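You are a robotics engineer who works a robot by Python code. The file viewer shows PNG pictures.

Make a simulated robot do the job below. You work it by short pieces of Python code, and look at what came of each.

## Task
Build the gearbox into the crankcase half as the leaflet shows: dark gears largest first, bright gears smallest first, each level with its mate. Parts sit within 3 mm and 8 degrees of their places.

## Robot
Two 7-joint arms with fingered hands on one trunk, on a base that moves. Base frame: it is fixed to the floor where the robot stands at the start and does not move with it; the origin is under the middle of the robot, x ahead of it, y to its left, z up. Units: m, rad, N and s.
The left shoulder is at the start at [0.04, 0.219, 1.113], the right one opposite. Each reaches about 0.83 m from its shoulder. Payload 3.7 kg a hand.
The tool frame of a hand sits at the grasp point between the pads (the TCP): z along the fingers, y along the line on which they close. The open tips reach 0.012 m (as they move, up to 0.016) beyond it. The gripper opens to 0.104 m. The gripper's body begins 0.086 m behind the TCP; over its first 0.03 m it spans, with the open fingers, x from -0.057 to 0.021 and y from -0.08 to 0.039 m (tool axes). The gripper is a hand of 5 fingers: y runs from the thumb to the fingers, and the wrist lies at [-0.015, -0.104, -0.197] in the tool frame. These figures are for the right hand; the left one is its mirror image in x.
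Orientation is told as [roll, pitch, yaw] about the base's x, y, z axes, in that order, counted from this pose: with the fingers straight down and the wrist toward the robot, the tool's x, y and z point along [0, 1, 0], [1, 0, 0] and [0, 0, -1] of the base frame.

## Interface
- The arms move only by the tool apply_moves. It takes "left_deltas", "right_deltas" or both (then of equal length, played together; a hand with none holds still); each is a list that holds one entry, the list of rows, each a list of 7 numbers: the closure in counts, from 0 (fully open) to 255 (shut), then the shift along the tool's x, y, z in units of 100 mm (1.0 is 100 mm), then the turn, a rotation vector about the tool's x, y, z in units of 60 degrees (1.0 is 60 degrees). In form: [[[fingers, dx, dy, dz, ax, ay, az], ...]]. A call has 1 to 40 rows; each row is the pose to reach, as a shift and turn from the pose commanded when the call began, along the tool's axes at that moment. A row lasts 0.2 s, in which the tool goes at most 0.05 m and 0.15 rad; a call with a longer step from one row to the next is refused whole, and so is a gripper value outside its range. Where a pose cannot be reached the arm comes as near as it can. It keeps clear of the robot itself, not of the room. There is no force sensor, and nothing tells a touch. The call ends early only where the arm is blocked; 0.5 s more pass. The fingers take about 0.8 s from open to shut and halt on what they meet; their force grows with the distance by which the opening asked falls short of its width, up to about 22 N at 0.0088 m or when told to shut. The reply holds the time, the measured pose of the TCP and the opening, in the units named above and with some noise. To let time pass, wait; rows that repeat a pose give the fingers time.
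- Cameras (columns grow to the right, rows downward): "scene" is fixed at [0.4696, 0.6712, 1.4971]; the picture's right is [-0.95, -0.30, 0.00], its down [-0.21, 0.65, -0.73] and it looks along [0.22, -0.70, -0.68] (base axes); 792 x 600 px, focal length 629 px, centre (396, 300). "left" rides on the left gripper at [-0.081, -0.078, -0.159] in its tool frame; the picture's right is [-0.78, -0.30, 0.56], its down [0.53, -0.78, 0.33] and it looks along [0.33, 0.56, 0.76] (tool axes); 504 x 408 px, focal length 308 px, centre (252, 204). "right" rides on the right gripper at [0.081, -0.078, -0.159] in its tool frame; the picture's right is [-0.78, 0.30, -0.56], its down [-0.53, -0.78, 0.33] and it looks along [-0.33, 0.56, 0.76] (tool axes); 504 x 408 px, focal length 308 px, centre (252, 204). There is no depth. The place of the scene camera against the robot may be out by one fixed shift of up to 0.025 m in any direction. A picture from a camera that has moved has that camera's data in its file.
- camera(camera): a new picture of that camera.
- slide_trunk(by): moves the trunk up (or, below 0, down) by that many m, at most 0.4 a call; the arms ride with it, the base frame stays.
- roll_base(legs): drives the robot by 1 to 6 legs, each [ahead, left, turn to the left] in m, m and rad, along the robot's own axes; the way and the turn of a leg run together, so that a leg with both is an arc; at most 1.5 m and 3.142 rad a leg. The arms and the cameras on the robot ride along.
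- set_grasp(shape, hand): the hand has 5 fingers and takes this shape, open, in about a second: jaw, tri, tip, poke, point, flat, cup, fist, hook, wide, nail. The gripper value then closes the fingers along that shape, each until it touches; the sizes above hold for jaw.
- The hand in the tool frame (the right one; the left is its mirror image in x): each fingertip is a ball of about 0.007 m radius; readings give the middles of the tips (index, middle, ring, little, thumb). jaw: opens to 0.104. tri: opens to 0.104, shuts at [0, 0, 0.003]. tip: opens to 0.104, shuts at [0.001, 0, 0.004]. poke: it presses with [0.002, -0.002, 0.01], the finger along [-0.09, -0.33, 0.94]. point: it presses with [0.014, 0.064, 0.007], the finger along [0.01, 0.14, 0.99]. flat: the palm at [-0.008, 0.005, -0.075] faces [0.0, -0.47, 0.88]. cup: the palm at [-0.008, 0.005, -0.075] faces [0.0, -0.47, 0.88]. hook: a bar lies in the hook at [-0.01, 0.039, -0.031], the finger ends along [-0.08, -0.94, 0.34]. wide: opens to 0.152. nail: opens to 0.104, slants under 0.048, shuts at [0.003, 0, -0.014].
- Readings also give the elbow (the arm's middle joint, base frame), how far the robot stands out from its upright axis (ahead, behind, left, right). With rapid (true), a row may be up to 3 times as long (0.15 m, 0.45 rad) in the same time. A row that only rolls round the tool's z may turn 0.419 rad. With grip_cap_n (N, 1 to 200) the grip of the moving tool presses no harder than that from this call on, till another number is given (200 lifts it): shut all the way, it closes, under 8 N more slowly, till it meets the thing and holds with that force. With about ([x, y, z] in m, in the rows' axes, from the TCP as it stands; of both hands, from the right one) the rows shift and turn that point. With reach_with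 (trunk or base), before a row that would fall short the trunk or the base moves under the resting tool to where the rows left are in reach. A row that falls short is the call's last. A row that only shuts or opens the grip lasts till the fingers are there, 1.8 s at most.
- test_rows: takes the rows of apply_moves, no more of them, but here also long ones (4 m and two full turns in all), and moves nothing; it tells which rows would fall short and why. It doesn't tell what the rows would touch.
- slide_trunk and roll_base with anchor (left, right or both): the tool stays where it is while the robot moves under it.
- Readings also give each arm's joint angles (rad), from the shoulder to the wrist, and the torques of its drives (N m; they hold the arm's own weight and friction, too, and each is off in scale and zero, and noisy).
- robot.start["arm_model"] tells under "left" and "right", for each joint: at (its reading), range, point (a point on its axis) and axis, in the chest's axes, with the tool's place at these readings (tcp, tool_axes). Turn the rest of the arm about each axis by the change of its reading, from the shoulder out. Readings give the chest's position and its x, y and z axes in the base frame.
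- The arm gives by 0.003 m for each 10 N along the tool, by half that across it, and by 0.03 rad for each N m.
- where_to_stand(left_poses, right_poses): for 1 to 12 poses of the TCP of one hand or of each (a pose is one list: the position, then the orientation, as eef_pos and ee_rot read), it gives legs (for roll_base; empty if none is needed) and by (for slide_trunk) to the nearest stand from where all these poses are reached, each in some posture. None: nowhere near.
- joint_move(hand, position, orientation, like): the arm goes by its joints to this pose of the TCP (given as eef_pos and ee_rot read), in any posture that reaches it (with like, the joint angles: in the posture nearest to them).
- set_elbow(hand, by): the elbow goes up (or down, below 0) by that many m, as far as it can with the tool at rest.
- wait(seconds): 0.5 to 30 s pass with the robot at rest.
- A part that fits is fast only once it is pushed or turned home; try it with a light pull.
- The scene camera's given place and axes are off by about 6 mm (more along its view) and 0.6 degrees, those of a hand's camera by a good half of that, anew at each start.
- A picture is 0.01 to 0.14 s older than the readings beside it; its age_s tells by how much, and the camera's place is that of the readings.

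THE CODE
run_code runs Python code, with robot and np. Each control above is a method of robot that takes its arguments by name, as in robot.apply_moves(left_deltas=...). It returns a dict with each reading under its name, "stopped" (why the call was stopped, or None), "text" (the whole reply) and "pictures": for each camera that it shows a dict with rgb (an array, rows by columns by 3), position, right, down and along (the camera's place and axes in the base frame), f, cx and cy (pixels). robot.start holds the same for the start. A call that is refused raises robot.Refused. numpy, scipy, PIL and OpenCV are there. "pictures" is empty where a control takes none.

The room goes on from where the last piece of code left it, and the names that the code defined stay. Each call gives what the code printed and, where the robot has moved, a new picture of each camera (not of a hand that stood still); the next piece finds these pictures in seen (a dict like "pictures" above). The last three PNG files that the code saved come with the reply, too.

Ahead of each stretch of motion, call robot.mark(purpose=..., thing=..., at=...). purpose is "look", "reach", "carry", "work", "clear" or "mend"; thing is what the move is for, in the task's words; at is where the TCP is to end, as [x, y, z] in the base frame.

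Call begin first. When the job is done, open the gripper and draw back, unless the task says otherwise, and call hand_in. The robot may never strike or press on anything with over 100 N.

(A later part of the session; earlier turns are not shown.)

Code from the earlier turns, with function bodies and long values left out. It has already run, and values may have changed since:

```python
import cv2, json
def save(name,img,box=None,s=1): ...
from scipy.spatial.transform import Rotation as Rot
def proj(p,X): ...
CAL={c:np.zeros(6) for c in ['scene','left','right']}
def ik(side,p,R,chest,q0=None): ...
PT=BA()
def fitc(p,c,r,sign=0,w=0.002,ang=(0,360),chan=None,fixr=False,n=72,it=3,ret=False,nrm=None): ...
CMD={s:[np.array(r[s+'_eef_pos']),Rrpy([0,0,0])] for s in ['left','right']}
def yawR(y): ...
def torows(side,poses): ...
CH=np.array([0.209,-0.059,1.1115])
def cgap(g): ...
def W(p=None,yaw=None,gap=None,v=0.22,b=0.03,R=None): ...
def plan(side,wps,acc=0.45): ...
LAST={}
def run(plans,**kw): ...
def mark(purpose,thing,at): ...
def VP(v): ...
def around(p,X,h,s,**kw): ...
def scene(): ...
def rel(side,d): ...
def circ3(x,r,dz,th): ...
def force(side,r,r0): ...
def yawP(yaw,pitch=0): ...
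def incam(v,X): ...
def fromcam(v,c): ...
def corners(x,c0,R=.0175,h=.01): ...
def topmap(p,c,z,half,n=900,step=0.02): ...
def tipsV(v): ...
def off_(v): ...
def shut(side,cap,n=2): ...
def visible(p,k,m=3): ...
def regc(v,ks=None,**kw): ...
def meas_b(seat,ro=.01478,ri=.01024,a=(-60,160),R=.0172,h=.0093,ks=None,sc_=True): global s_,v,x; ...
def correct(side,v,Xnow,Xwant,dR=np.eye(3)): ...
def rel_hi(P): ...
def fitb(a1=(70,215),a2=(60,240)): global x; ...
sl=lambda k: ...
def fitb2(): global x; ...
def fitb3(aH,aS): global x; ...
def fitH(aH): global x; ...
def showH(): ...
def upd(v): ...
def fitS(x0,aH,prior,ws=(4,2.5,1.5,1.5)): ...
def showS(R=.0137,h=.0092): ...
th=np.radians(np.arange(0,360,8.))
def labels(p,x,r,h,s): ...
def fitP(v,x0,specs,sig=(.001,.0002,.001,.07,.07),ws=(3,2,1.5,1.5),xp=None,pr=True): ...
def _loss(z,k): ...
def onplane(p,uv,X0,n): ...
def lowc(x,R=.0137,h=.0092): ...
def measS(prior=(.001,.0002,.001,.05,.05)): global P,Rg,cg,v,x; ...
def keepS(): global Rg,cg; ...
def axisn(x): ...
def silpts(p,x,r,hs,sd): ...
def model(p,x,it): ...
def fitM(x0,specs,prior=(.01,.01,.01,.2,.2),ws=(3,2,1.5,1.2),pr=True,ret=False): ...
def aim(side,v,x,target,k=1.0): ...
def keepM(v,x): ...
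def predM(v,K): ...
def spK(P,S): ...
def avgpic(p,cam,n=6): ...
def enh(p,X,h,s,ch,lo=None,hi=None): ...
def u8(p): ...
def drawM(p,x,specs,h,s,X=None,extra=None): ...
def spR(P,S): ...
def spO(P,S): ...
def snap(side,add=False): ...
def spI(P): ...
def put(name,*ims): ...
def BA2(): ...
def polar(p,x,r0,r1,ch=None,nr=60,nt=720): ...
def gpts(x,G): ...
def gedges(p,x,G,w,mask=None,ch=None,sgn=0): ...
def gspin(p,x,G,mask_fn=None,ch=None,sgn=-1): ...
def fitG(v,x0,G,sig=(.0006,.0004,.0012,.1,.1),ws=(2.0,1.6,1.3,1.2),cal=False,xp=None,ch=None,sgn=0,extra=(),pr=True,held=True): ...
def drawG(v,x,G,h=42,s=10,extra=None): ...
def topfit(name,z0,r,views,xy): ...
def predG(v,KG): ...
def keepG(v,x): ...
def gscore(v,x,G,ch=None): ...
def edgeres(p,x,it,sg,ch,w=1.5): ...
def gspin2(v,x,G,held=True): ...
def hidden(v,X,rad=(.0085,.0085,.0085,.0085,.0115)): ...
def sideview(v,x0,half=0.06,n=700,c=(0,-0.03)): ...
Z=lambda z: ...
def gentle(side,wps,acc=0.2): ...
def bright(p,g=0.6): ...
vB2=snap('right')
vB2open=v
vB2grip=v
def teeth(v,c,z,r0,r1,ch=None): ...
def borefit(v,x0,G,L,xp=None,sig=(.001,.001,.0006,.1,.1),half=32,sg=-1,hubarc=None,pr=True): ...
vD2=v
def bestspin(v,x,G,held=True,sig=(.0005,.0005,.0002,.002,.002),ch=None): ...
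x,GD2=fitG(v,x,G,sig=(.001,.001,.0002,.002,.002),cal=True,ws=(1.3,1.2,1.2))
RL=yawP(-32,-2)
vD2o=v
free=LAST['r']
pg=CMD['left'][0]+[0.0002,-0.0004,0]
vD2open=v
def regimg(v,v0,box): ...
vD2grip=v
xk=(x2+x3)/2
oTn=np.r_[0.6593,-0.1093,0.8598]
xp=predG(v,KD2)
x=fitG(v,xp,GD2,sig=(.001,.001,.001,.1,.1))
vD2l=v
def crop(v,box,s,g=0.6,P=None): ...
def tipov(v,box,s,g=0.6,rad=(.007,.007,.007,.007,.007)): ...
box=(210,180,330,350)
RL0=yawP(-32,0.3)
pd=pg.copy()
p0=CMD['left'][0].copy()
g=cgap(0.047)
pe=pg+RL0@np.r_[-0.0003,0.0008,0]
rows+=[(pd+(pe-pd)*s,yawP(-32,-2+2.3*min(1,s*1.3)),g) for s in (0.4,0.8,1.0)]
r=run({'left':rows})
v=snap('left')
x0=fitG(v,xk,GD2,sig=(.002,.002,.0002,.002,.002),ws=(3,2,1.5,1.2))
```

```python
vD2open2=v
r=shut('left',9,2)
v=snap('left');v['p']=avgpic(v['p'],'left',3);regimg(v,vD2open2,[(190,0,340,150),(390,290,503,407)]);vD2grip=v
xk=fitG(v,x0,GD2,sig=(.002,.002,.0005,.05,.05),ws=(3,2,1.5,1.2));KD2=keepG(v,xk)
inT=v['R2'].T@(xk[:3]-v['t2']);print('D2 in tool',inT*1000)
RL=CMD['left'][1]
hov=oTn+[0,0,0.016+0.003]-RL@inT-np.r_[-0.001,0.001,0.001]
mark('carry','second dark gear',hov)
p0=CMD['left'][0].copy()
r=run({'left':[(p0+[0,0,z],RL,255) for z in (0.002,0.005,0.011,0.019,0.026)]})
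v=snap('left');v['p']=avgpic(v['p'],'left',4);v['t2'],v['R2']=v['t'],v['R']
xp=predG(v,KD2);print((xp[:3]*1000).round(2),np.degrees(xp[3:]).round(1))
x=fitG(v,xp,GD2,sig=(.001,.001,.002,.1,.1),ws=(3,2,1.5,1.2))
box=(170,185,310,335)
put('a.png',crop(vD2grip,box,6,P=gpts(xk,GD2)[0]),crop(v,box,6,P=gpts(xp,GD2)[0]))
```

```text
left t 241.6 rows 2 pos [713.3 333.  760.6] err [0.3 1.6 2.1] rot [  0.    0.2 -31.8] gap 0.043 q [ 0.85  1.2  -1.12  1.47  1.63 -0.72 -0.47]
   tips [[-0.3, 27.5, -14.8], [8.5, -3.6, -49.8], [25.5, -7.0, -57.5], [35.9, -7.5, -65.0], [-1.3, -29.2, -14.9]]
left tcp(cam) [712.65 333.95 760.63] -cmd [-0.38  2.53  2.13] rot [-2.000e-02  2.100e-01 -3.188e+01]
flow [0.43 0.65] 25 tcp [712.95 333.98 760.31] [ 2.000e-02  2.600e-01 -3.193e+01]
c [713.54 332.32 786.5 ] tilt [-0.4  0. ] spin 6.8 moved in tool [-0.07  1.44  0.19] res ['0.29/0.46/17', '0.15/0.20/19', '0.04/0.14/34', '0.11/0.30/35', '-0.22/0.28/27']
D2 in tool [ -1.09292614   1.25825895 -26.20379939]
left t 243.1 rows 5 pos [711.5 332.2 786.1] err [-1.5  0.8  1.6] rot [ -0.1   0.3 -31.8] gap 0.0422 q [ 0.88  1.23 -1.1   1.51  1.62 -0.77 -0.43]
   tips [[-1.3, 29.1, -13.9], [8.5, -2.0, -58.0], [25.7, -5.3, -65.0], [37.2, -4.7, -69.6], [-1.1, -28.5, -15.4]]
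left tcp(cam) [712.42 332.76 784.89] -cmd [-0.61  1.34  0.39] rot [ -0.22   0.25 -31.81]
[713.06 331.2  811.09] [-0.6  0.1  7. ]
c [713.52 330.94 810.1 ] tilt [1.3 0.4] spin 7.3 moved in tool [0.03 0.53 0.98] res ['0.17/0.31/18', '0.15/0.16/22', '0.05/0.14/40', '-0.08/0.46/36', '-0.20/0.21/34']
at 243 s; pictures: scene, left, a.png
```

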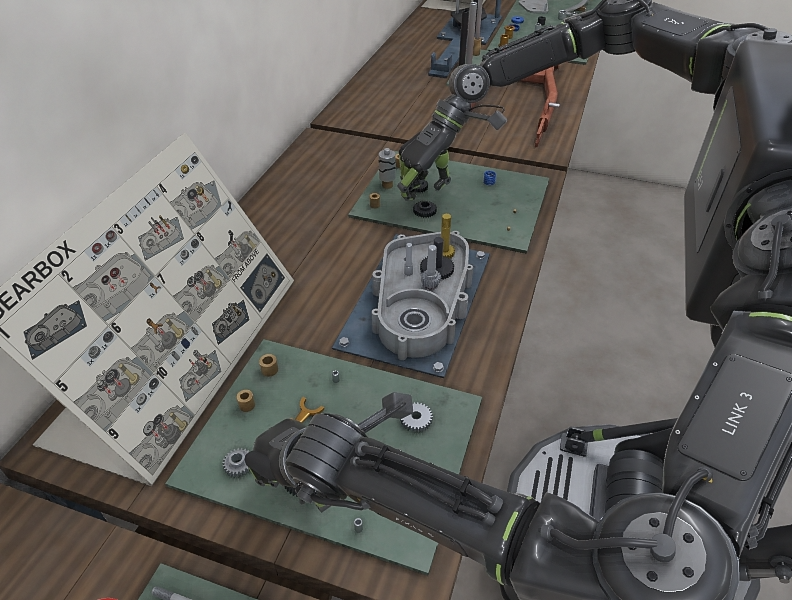

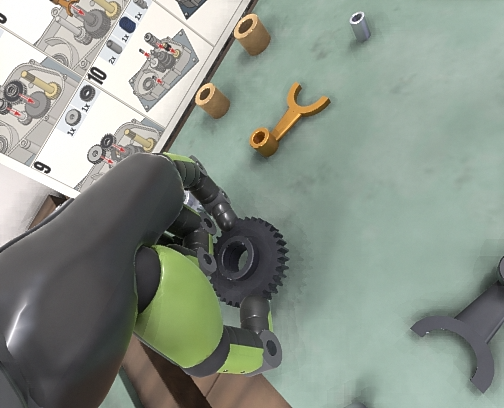

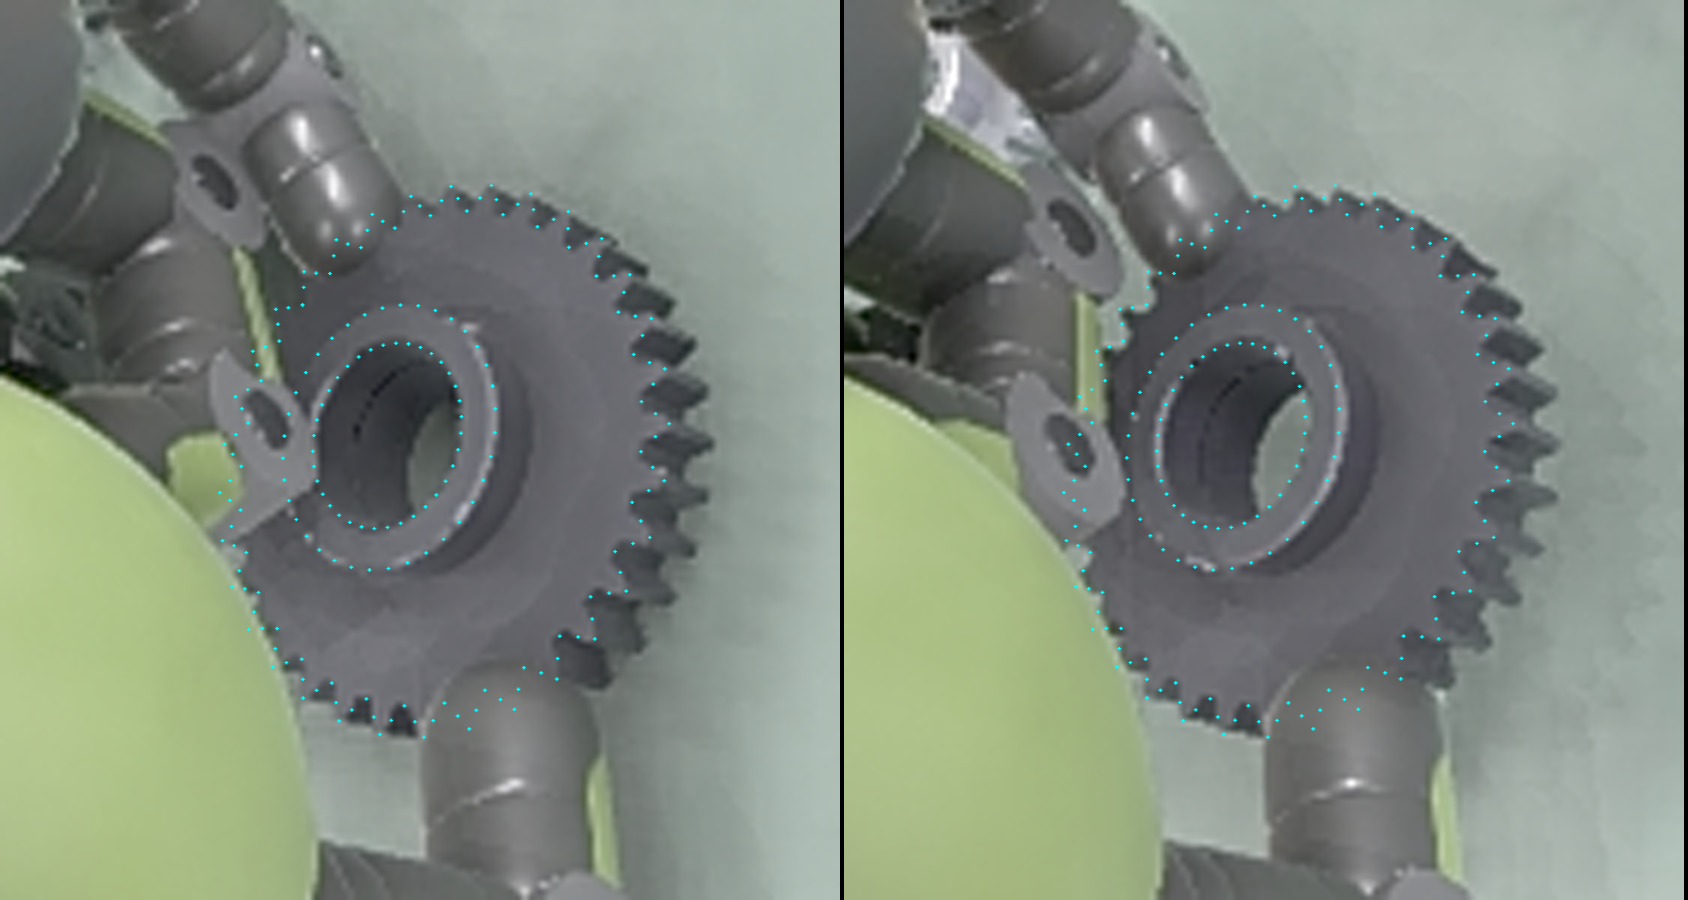

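```python
KD2=keepG(v,x);inT=v['R2'].T@(x[:3]-v['t2'])
Rh=Rot.from_rotvec(-np.r_[np.radians([1.3,0.4]),0]).as_matrix()@RL
hov=oTn+[0,0,0.016+0.004]-Rh@inT-np.r_[-0.001,0.001,0.001];print(hov)
mark('carry','second dark gear',hov)
pl=gentle('left',[W(np.r_[0.705,0.24,0.865],v=0.14,b=0.06),W(np.r_[hov[0]+0.003,hov[1]+0.001,0.888],R=Rh,v=0.17,b=0.02),W(hov+[0,0,0.008],v=0.06,b=0.004),W(hov,v=0.03)])
print(len(pl),[np.round(p[0]*1000).tolist() for p in pl])
r=run({'left':pl})
v=snap('left');v['p']=avgpic(v['p'],'left',4);regc(v,['drum','a','b','c','dnear'])
xp=predG(v,KD2);print((xp[:3]*1000).round(2),np.degrees(xp[3:]).round(1))
x=fitG(v,xp,GD2,sig=(.001,.001,.002,.1,.1),ws=(3,2,1.5,1.2));print('   bottom',((x[:3]-axisn(x)*0.016)*1000).round(2))
put('a.png',crop(v,box,6,P=np.vstack([gpts(x,GD2)[0],circ3(x[:5],GD2['rb'],-.0155,th)])),crop(v,box,6))
```

```text
[ 0.65941445 -0.1089588   0.85354474]
20 [[713.0, 326.0, 790.0], [712.0, 314.0, 800.0], [710.0, 297.0, 815.0], [708.0, 276.0, 833.0], [706.0, 253.0, 848.0], [703.0, 225.0, 860.0], [699.0, 195.0, 867.0], [695.0, 162.0, 870.0], [691.0, 129.0, 872.0], [687.0, 97.0, 874.0], [683.0, 64.0, 877.0], [679.0, 31.0, 879.0], [675.0, -2.0, 881.0], [671.0, -35.0, 883.0], [667.0, -67.0, 885.0], [664.0, -92.0, 887.0], [662.0, -108.0, 880.0], [660.0, -109.0, 868.0], [659.0, -109.0, 858.0], [659.0, -109.0, 854.0]]
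left t 248.0 rows 20 pos [ 659.7 -107.8  854.3] err [0.3 1.2 0.8] rot [ -0.9  -0.6 -32.2] gap 0.042 q [ 1.14  0.34 -1.32  1.89  0.71 -1.36  0.91]
   tips [[-0.6, 28.3, -13.8], [8.5, -2.0, -58.0], [25.7, -5.3, -65.0], [37.2, -4.7, -69.6], [-1.1, -28.5, -15.4]]
left tcp(cam) [ 659.46 -106.62  854.2 ] -cmd [0.04 2.34 0.65] rot [ -0.87  -0.49 -32.11]
reg ['drum', 'a', 'b', 'c'] res px [ 0.12  0.69 -0.03 -0.21  0.04 -0.05 -0.08 -0.05] 
  tcp [ 659.11 -107.42  853.92] -cmd [-0.31  1.54  0.38] [ -0.99  -0.44 -32.14]
[ 660.13 -108.79  879.18] [0.3 0.2 7. ]
c [ 659.92 -108.92  879.21] tilt [0.8 0. ] spin 7.0 moved in tool [-0.21 -0.11 -0.03] res ['0.12/0.36/17', '0.12/0.15/23', '0.05/0.18/40', '0.00/0.36/36', '-0.31/0.34/33']
   bottom [ 659.91 -108.69  863.21]
at 248 s; pictures: scene, left, a.png
```

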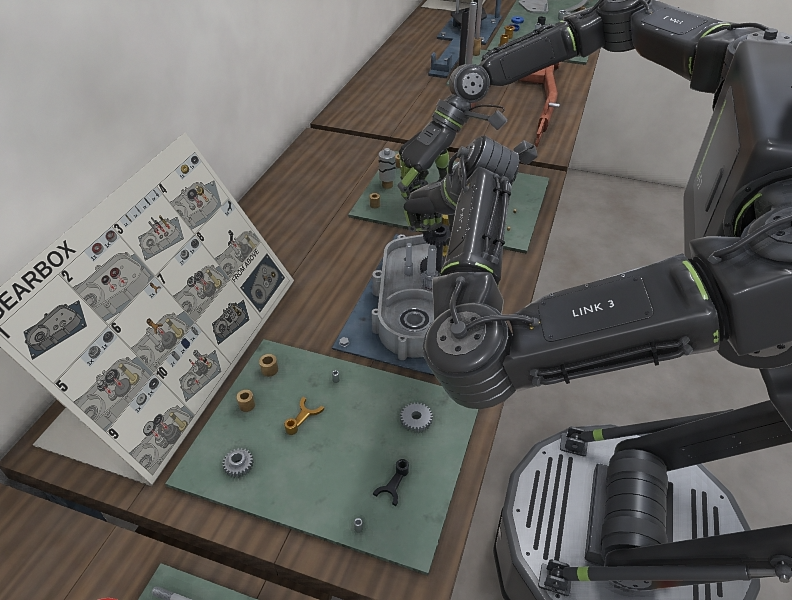

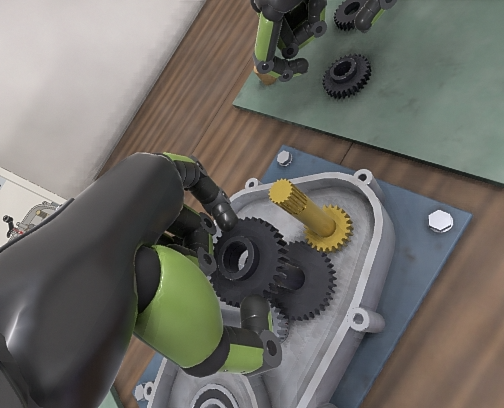

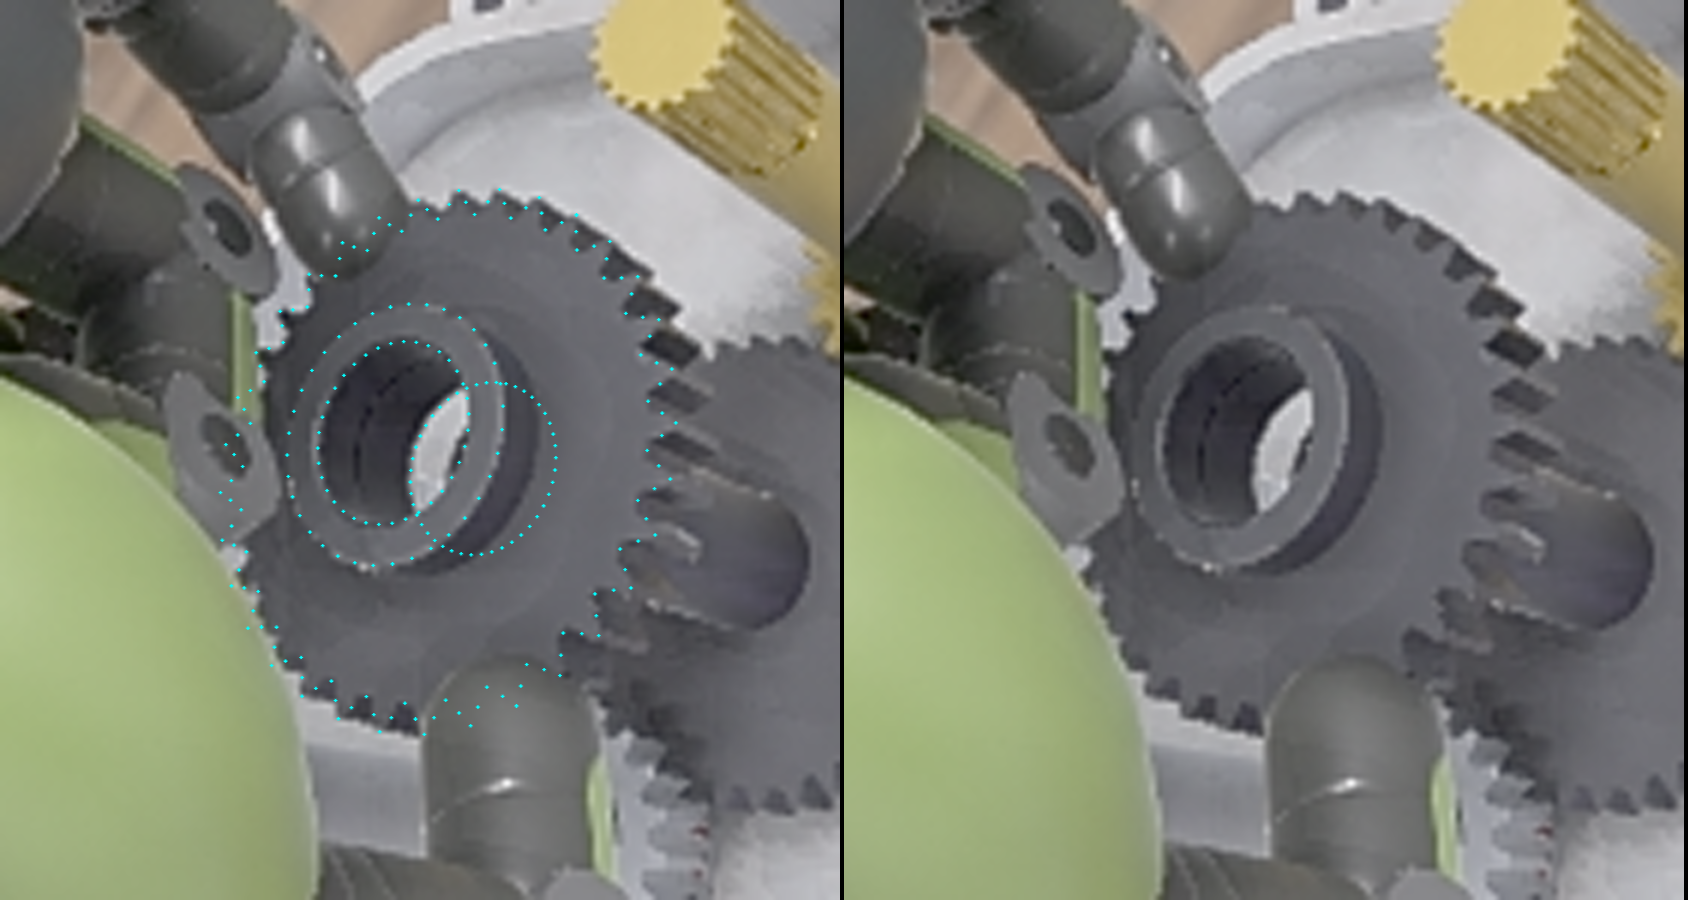

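```python
vD2h=v;xD2h=x
P=VP(v)
sh=np.vstack([silpts(P,np.r_[oTn,0,0],.008,np.linspace(-.054,-.025,14),s) for s in (1,-1)]+[circ3(np.r_[oTn,0,0],.008,-.001,th),circ3(np.r_[oTn,0,0],.007,0,th)])
fk_=fitc(P,PT['kT'],.0072,-1,0.0015,chan=[1,0,-1]);print('kT',(fk_[0]*1000).round(2),fk_[1]*2000,fk_[2])
put('a.png',crop(v,(215,230,315,305),12,P=sh))
```

```text
kT [ 659.03 -154.14  875.42] 14.803512109134997 0.17251601200546493
at 248 s; pictures: a.png
```

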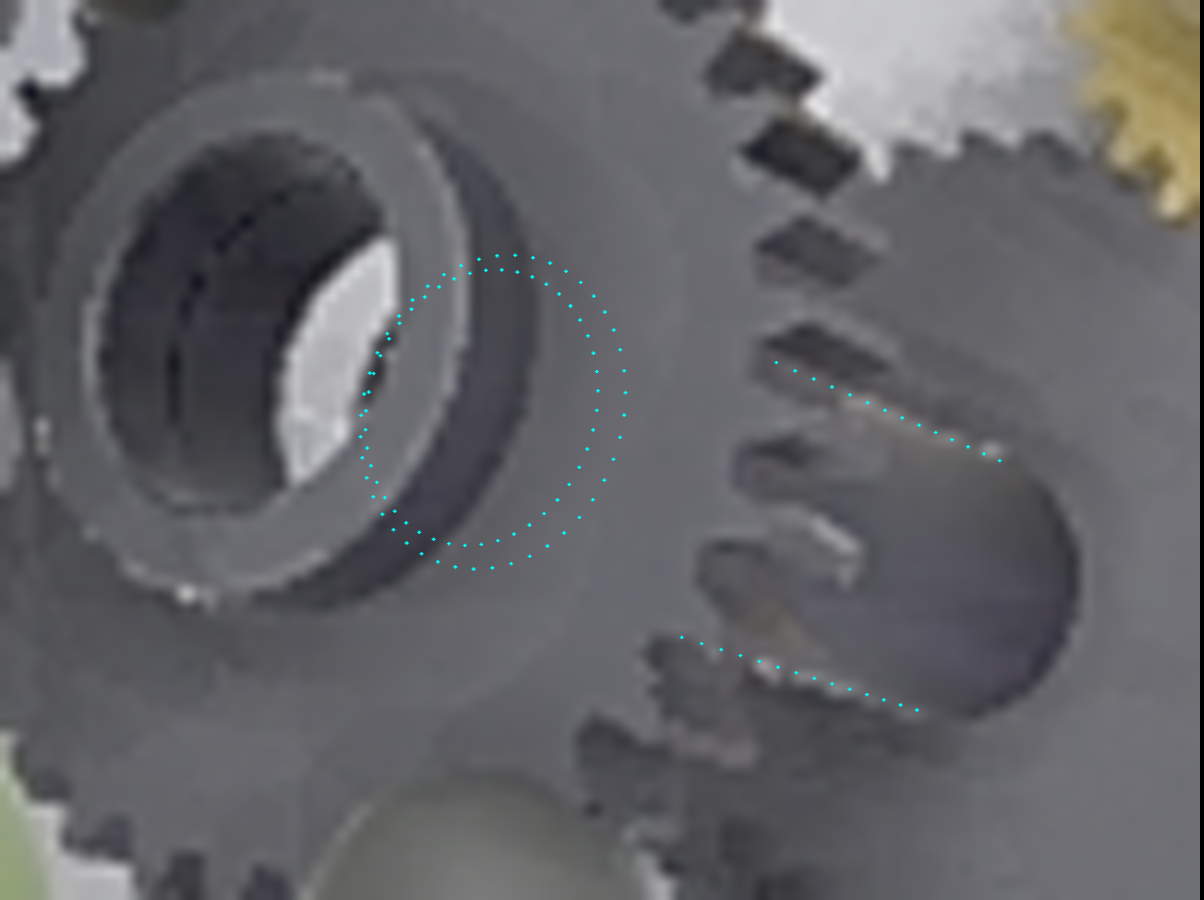

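```python
p0,Rc=CMD['left'];p0=p0.copy();free=LAST['r']
pa=p0+[-0.0003,-0.0005,0]
mark('carry','second dark gear',pa-[0,0,0.013])
rows=[(pa-[0,0,z],Rc,255) for z in (0.001,0.0025,0.0045,0.007,0.010,0.013)]
r=run({'left':rows});print(force('left',r,free).round(1))
v=snap('left');regc(v,['drum','a','b','c'])
xp=predG(v,keepG(vD2h,xD2h));x=fitG(v,xp,GD2,sig=(.001,.001,.002,.1,.1),ws=(3,2,1.5,1.2))
put('a.png',crop(v,box,6,P=np.vstack([gpts(x,GD2)[0],circ3(np.r_[oTn,0,0],.007,0,th)])),crop(v,box,6))
```

```text
left t 249.5 rows 6 pos [ 656.8 -108.2  841.8] err [-2.3  1.3  1.3] rot [ -0.9  -0.6 -32.2] gap 0.042 q [ 1.12  0.35 -1.33  1.89  0.68 -1.34  0.91]
   tips [[-0.6, 28.3, -13.8], [8.5, -2.0, -58.0], [25.7, -3.5, -64.5], [37.2, -4.7, -69.6], [-1.6, -29.3, -13.8]]
[ 0.3 -0.   0.6]
left tcp(cam) [ 658.31 -107.75  841.86] -cmd [-0.81  1.71  1.32] rot [ -0.99  -0.44 -32.21]
reg ['a', 'b', 'c'] res px [-0.12 -0.04  0.07  0.16  0.04 -0.09] 
  tcp [ 657.89 -107.76  841.24] -cmd [-1.23  1.7   0.69] [ -0.96  -0.43 -32.2 ]
c [ 657.88 -108.85  866.83] tilt [ 0.2 -1.2] spin 6.4 moved in tool [-0.09 -0.91 -0.29] res ['-0.01/0.33/16', '0.18/0.30/19', '0.10/0.22/38', '0.04/0.26/36', '-0.27/0.28/35']
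at 250 s; pictures: scene, left, a.png
```

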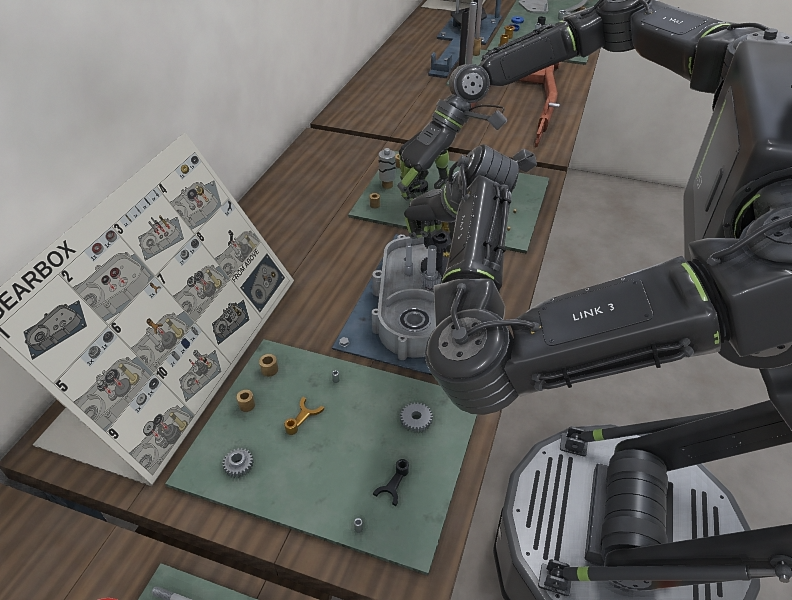

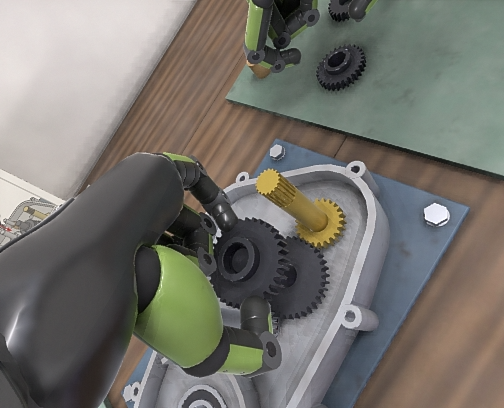

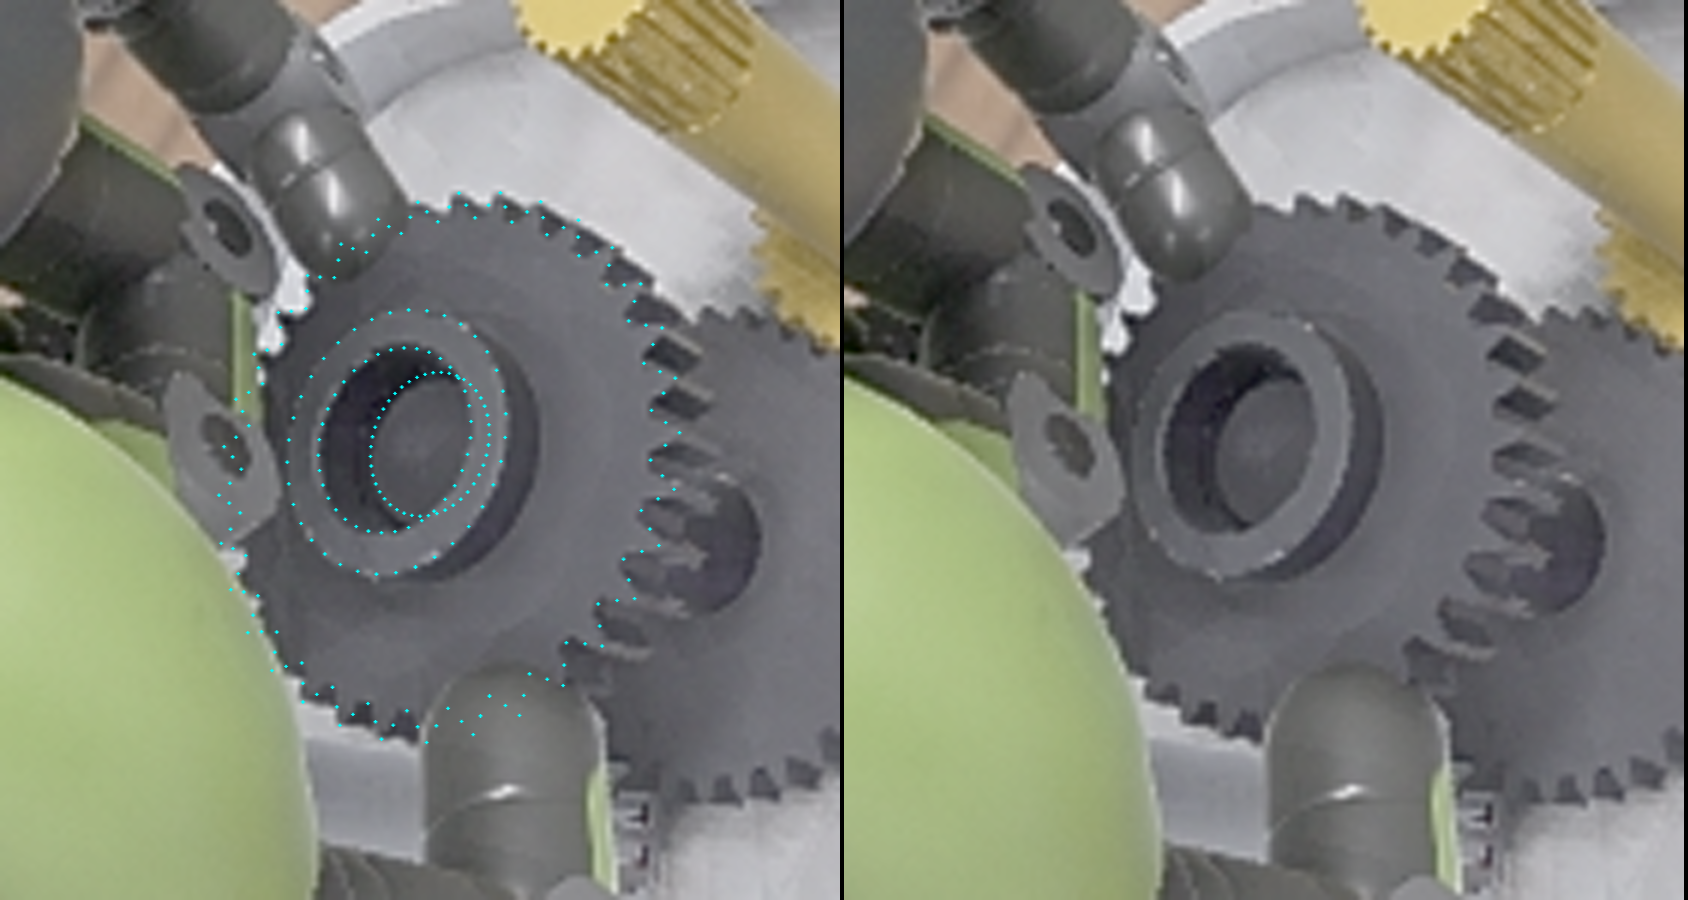

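```python
p0,Rc=CMD['left'];p0=p0.copy()
pr_=p0+[0.0008,0,-0.003]
mark('clear','second dark gear',pr_+[0,0,0.05])
g=cgap(0.054)
rows=[(pr_,Rc,255),(pr_,Rc,g)]+[(pr_+[0,0,z],Rc,g) for z in (0.003,0.015,0.032,0.046,0.052)]
r=run({'left':rows})
v=snap('left');v['p']=avgpic(v['p'],'left',4);regc(v,['drum','a','b','c','dnear']);vD2done=v
x=bestspin(v,np.r_[0.6598,-0.1093,0.8193,0,0,0],GD2)
xx=fitG(v,x,GD2,sig=(.001,.001,.004,.02,.02))
save('b.png',bright(v['p'],0.8)['rgb'],None,2)
vb=dict(v);vb['p']=bright(v['p'],0.6)
put('a.png',drawG(vb,xx,GD2,h=50,s=8))
```

```text
left t 251.9 rows 7 pos [ 659.7 -107.   890.3] err [-0.2  2.5  0.8] rot [ -0.9  -0.6 -32.2] gap 0.0543 q [ 1.21  0.34 -1.28  1.92  0.79 -1.42  0.91]
   tips [[0.8, 34.0, -9.7], [8.4, -3.2, -46.4], [25.0, -7.8, -56.0], [37.1, -8.1, -62.1], [0.9, -34.3, -10.3]]
left tcp(cam) [ 658.59 -106.52  889.6 ] -cmd [-1.33  2.94  0.06] rot [ -0.93  -0.49 -32.18]
reg ['drum', 'a', 'b', 'c'] res px [-0.14 -0.04 -0.04  0.    0.11  0.06  0.04 -0.05] 
  tcp [ 658.48 -107.04  890.09] -cmd [-1.43  2.41  0.54] [ -0.91  -0.55 -32.22]
[np.float32(17.0), np.float32(12.0), np.float32(12.4), np.float32(12.4), np.float32(11.9), np.float32(16.9), np.float32(16.9), np.float32(17.0)]
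c [ 659.13 -109.09  819.58] tilt [-0.2  0.1] spin -1.5 moved in tool [-0.1  -0.12 -0.31] res ['0.04/0.25/29', '0.15/0.23/27', '-0.01/0.18/59', '0.24/0.30/24', '-0.18/0.20/31']
at 252 s; pictures: scene, left, b.png, a.png
```

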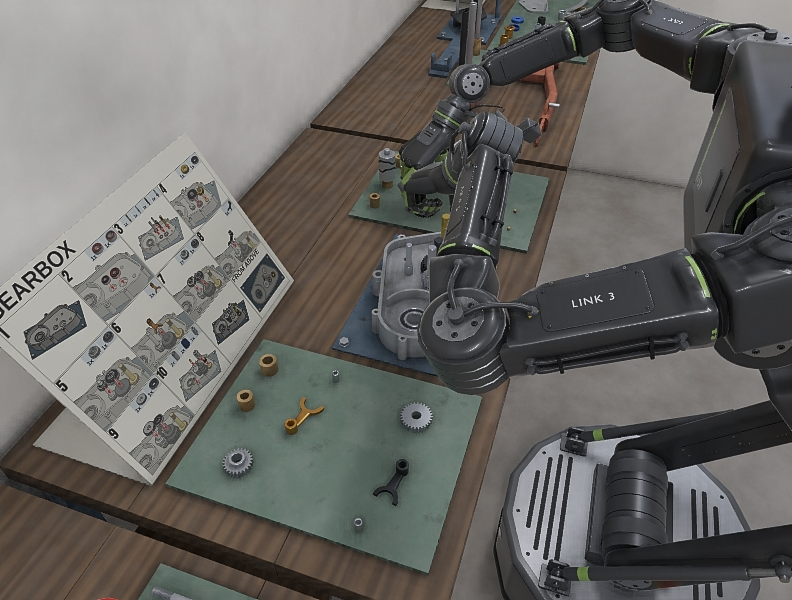

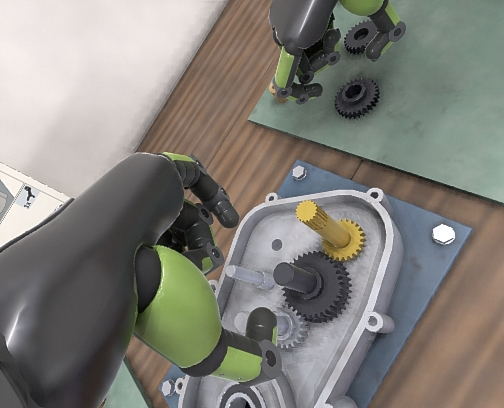

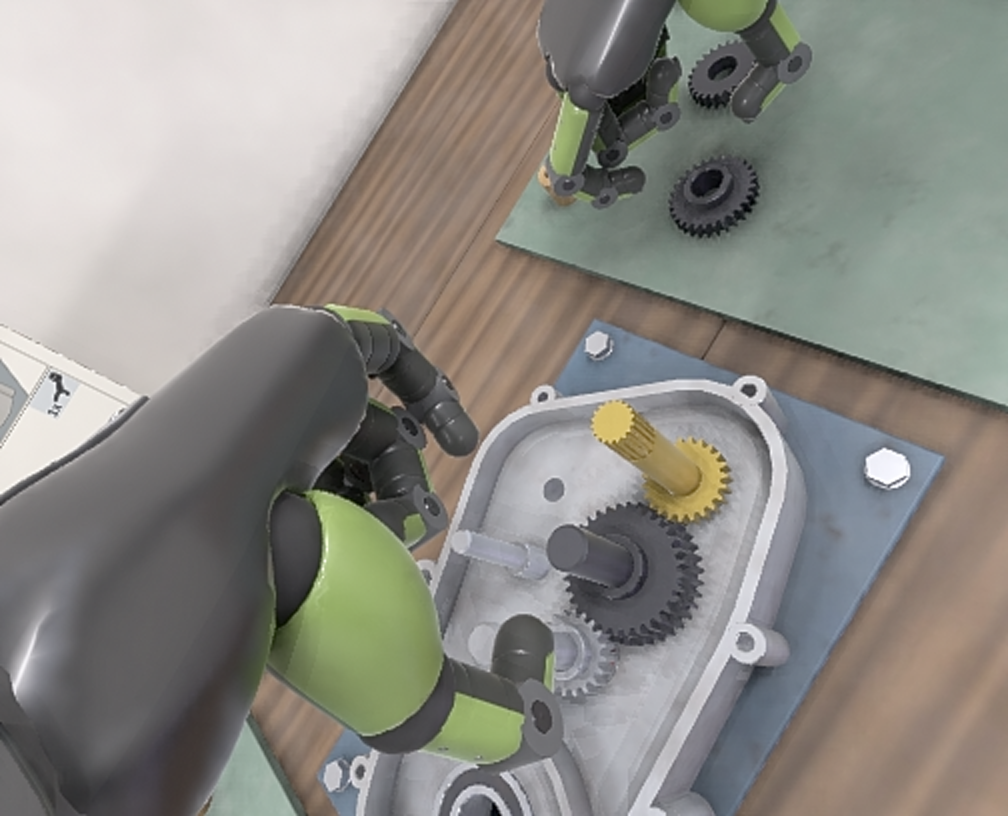

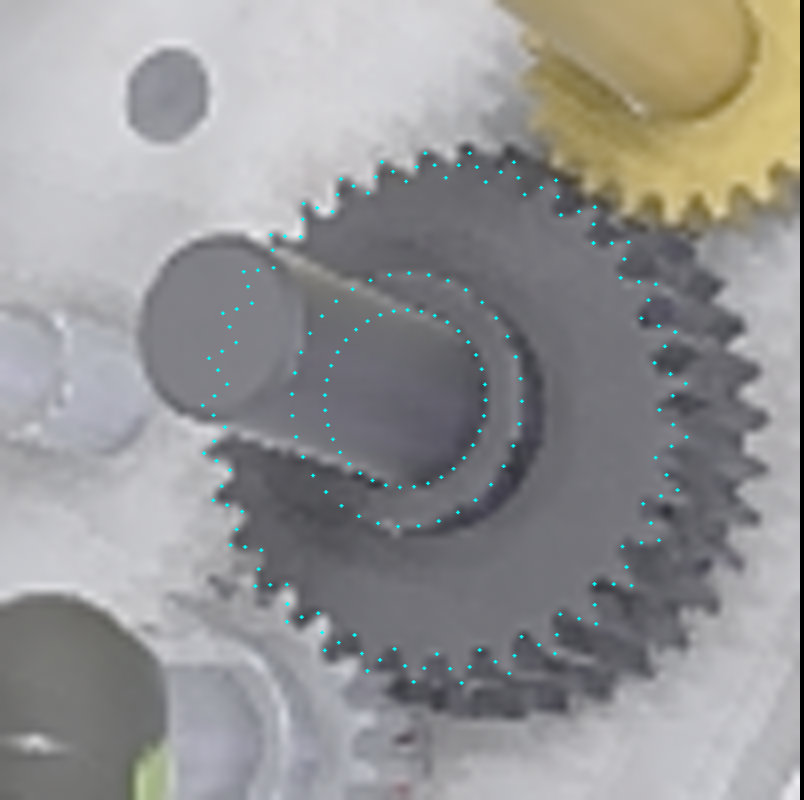

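```python
s=scene();s['p']=avgpic(s['p'],'scene',6)
c=np.r_[0.760,0.232]
put('a.png',topmap(u8(VP(vD2)),c,0.777,0.045,n=800,step=0.01),topmap(u8(VP(vD2open2)),c,0.777,0.045,n=800,step=0.01))
put('b.png',crop(vD2open,(220,50,340,160),7,g=0.8),around(u8(VP(s)),np.r_[c,0.777],30,13))
```

```text
at 252 s; pictures: a.png, b.png
```

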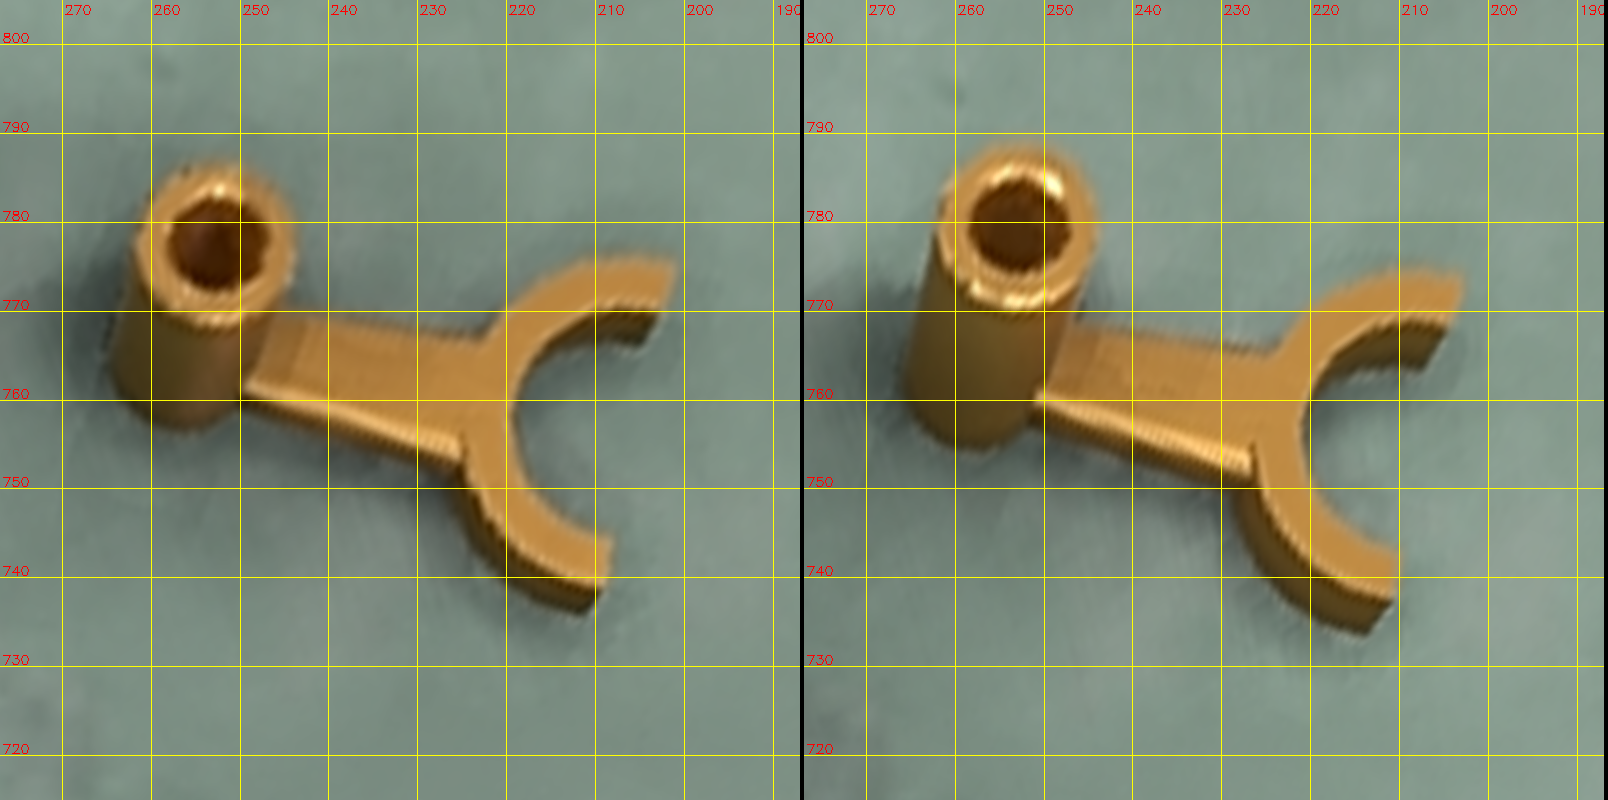

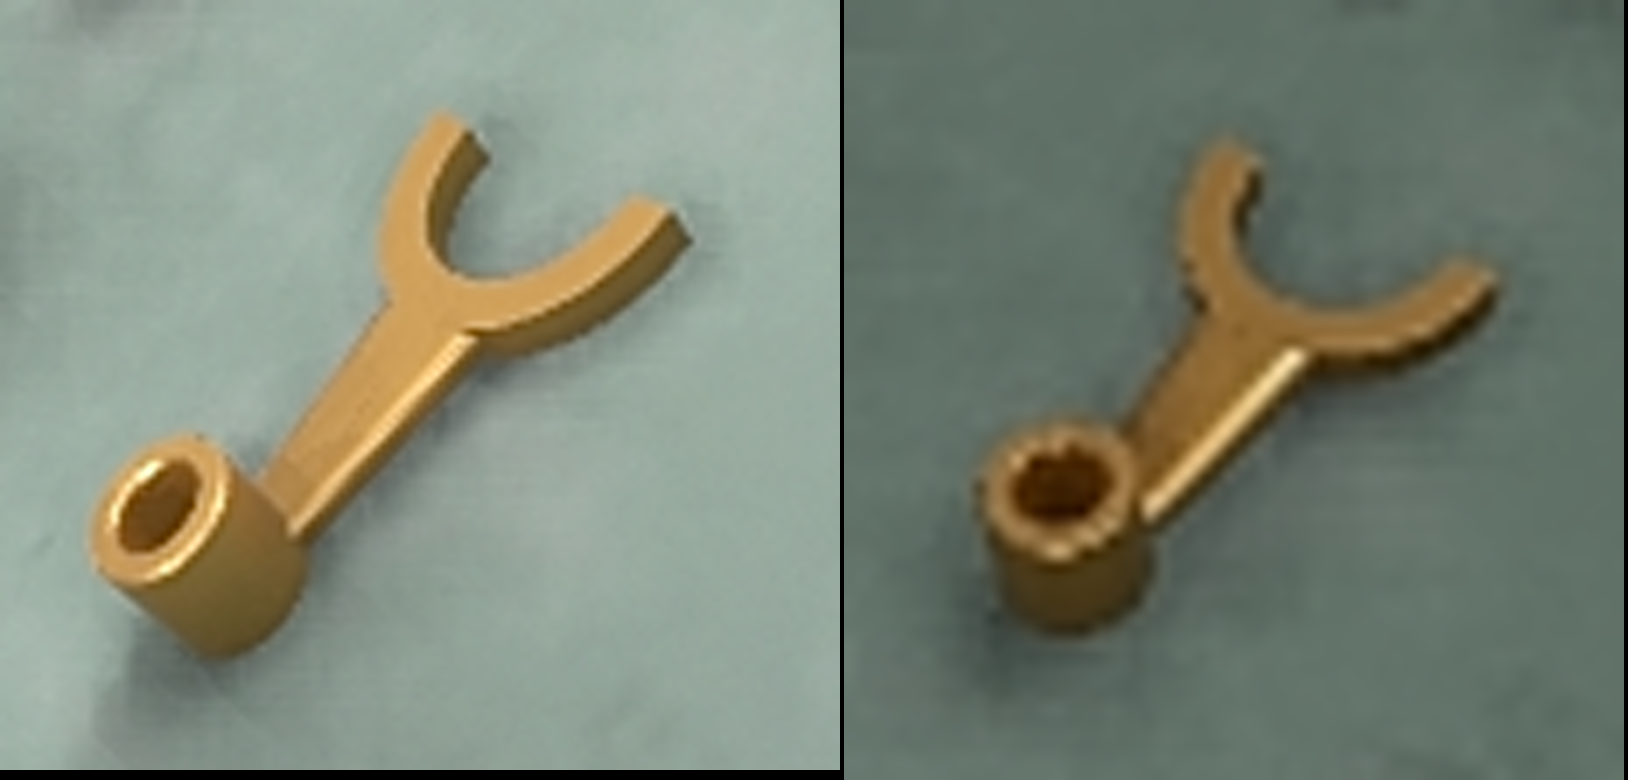

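```python
_gpts=gpts
def gpts(x,G):
    if not G.get('fork'): return _gpts(x,G)
    L=G['a']/100;hz=-G['H']+G['t'];tb=np.radians(np.arange(0,360,10.))
    ai=np.radians(np.arange(95,266,7.));ao=np.radians(np.r_[np.arange(95,156,5.),np.arange(205,266,5.)])
    P=[np.c_[L+G['rt']*np.cos(ao),G['rt']*np.sin(ao),hz+0*ao],np.c_[L+G['rr']*np.cos(ai),G['rr']*np.sin(ai),hz+0*ai]]
    nA=[ao,ai+np.pi];kind=[0*ao,0*ai+1]
    ye=np.r_[np.linspace(G['rr']+.0012,G['rt']-.0012,4),-np.linspace(G['rr']+.0012,G['rt']-.0012,4)]
    P+=[np.c_[L+G.get('e',0)+0*ye,ye,hz+0*ye],np.c_[G['rb']*np.cos(tb),G['rb']*np.sin(tb),0*tb],np.c_[G['rh']*np.cos(tb),G['rh']*np.sin(tb),0*tb-.0003]]
    nA+=[0*ye,tb+np.pi,tb];kind+=[0*ye+2,0*tb+3,0*tb+4]
    P=np.vstack(P);nA=np.concatenate(nA);kind=np.concatenate(kind).astype(int)
    R=Rot.from_rotvec([x[3],x[4],0]).as_matrix()@Rot.from_rotvec([0,0,x[5]]).as_matrix()
    n=np.c_[np.cos(nA),np.sin(nA),0*nA]@R.T
    return x[:3]+P@R.T,n,np.cross(R[:,2],n),kind,nA
sF=s
for t in (0.004,0.005,0.006):
    GF=dict(fork=1,N=1,a=5.1,rt=.0193,rr=.0137,rb=.0052,rh=.0088,H=.0163,t=t)
    print('t',t)
    for vv in (vD2,vD2l,vD2open,sF):
        if 'R2' not in vv: vv['R2']=np.eye(3)
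        x,G=fitG(vv,np.r_[PT['ofork'],0,0,np.radians(-102.4)],GF,sig=(.002,.002,.0001,.001,.001),cal=True,held=False,ws=(2.5,2,1.5,1.2) if vv is not sF else (1.2,1,1))
        print('     ',{k:round(float(G[k])*(1000 if k!='a' else 10),2) for k in ('a','rt','rr','rb','rh')})
```

```text
t 0.004
c [768.39 255.24 787.29] tilt [0. 0.] spin -100.7 moved in tool [-0.22  0.39 -0.  ] res ['-0.00/0.12/16', '-0.05/0.12/25', '-0.54/0.54/4', '-0.02/0.15/36', '0.00/0.12/29']
      {'a': 51.21, 'rt': 19.29, 'rr': 13.4, 'rb': 5.19, 'rh': 8.29}
c [767.57 255.68 787.26] tilt [0. 0.] spin -100.0 moved in tool [-0.28 -0.54  0.  ] res ['0.00/0.06/13', '-0.01/0.04/21', '-0.65/0.65/1', '0.01/0.17/36', '0.00/0.18/27']
      {'a': 50.86, 'rt': 19.0, 'rr': 13.09, 'rb': 5.11, 'rh': 7.82}
c [767.02 256.55 787.23] tilt [-0.  0.] spin -100.0 moved in tool [ 0.17 -1.47  0.  ] res ['0.01/0.06/13', '-0.00/0.06/17', '-0.00/0.15/36', '-0.00/0.27/28']
      {'a': 50.56, 'rt': 18.82, 'rr': 13.08, 'rb': 5.06, 'rh': 8.11}
c [767.9  255.91 787.28] tilt [-0. -0.] spin -101.2 moved in tool [-0.27  0.28 -0.  ] res ['0.01/0.13/19', '0.01/0.06/19', '-0.29/0.72/2', '0.00/0.19/36', '-0.01/0.21/33']
      {'a': 51.38, 'rt': 18.72, 'rr': 13.05, 'rb': 5.12, 'rh': 7.9}
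t 0.005
c [768.42 255.22 787.29] tilt [0. 0.] spin -101.7 moved in tool [-0.22  0.42 -0.  ] res ['0.00/0.06/15', '-0.06/0.12/25', '-0.88/0.88/4', '-0.01/0.14/36', '-0.02/0.13/28']
      {'a': 50.88, 'rt': 19.24, 'rr': 13.35, 'rb': 5.18, 'rh': 8.33}
c [767.57 255.68 787.26] tilt [0. 0.] spin -101.2 moved in tool [-0.27 -0.54  0.  ] res ['0.05/0.05/13', '-0.01/0.06/21', '-1.05/1.05/1', '-0.00/0.15/36', '0.00/0.22/28']
      {'a': 50.44, 'rt': 18.88, 'rr': 13.01, 'rb': 5.11, 'rh': 7.82}
c [766.96 256.56 787.23] tilt [0. 0.] spin -101.3 moved in tool [ 0.15 -1.52  0.  ] res ['0.00/0.06/13', '0.01/0.06/17', '-0.02/0.17/36', '-0.04/0.20/26']
      {'a': 50.06, 'rt': 18.67, 'rr': 12.95, 'rb': 5.06, 'rh': 8.05}
c [767.9  255.91 787.28] tilt [-0. -0.] spin -101.8 moved in tool [-0.28  0.28 -0.  ] res ['0.00/0.13/19', '0.03/0.05/19', '-0.33/0.64/2', '0.02/0.20/36', '-0.02/0.17/33']
      {'a': 50.8, 'rt': 18.69, 'rr': 13.05, 'rb': 5.12, 'rh': 7.9}
t 0.006
c [768.44 255.24 787.29] tilt [0. 0.] spin -102.8 moved in tool [-0.19  0.43 -0.  ] res ['0.02/0.08/16', '-0.01/0.08/25', '-1.26/1.26/3', '-0.02/0.10/36', '-0.02/0.14/28']
      {'a': 50.39, 'rt': 18.98, 'rr': 13.15, 'rb': 5.18, 'rh': 8.33}
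c [767.57 255.69 787.26] tilt [0. 0.] spin -102.4 moved in tool [-0.27 -0.54  0.  ] res ['-0.01/0.04/13', '-0.01/0.11/21', '0.78/0.78/1', '-0.01/0.17/36', '-0.00/0.23/28']
      {'a': 49.87, 'rt': 18.66, 'rr': 12.79, 'rb': 5.12, 'rh': 7.83}
c [766.97 256.56 787.23] tilt [0. 0.] spin -102.7 moved in tool [ 0.15 -1.51  0.  ] res ['-0.01/0.08/13', '-0.02/0.06/17', '-0.02/0.17/36', '-0.01/0.16/26']
      {'a': 49.69, 'rt': 18.54, 'rr': 12.91, 'rb': 5.06, 'rh': 8.05}
c [767.9  255.94 787.28] tilt [-0. -0.] spin -102.3 moved in tool [-0.28  0.31 -0.  ] res ['0.01/0.14/20', '0.01/0.07/18', '-0.31/0.54/2', '0.03/0.19/36', '-0.00/0.24/33']
      {'a': 50.31, 'rt': 18.71, 'rr': 13.07, 'rb': 5.12, 'rh': 7.89}
at 252 s; pictures: none, as the robot has not moved
```

```python
GF=dict(fork=1,N=1,a=5.08,rt=.0189,rr=.0131,rb=.00515,rh=.0081,H=.0163,t=.005,e=0.0004)
xF=np.r_[0.7681,0.2555,0.7873,0,0,np.radians(-101.7)]
CH=np.array(LAST['r']['chest_position']) if 'chest_position' in LAST['r'] else CH
print(CH,[k for k in LAST['r'] if 'chest' in k])
q=np.array(LAST['r']['left_joint angles'])
for p_,yw in (([0.768,0.2555,0.78],-12),([0.7046,-0.086,0.87],-63),([0.7046,-0.086,0.822],-63)):
    q1,e,m=ik('left',np.array(p_),yawR(yw),CH,q);print(p_,yw,q1.round(2),round(e,2),round(m,2))
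RF=yawR(-12)
hovF=np.r_[xF[:2],0.820]-RF@np.r_[0.003,0.0015,0]-np.r_[-0.001,0.0015,0]
pl=plan('left',[W(np.r_[0.69,0.0,0.895],v=0.25,b=0.06),W(hovF+[-0.01,-0.03,0.03],yaw=-12,v=0.25,b=0.04),W(hovF,v=0.12)])
tail=[(np.r_[0.7046,-0.086,0.88],yawR(-63),0),(np.r_[0.7046,-0.086,0.822],yawR(-63),0)]
t=robot.test_rows(left_deltas=[torows('left',pl+tail)]);print(t['text'][:500])
```

```text
[ 0.209  -0.059   1.1115] ['chest position', 'chest axes']
[0.768, 0.2555, 0.78] -12 [ 0.87  0.97 -1.    1.56  0.98 -0.92  0.35] 0.0 0.95
[0.7046, -0.086, 0.87] -63 [ 1.28  0.41 -1.32  1.62  1.27 -1.07  0.06] 0.0 0.82
[0.7046, -0.086, 0.822] -63 [ 1.15  0.4  -1.29  1.58  1.18 -1.03  0.01] 0.0 0.8
every row is in reach
left fingertips at the last pose, as now bent (base frame): [[0.719, -0.115, 0.833], [0.71, -0.078, 0.87], [0.723, -0.067, 0.879], [0.733, -0.061, 0.885], [0.688, -0.053, 0.833]]
at 252 s; pictures: scene
```

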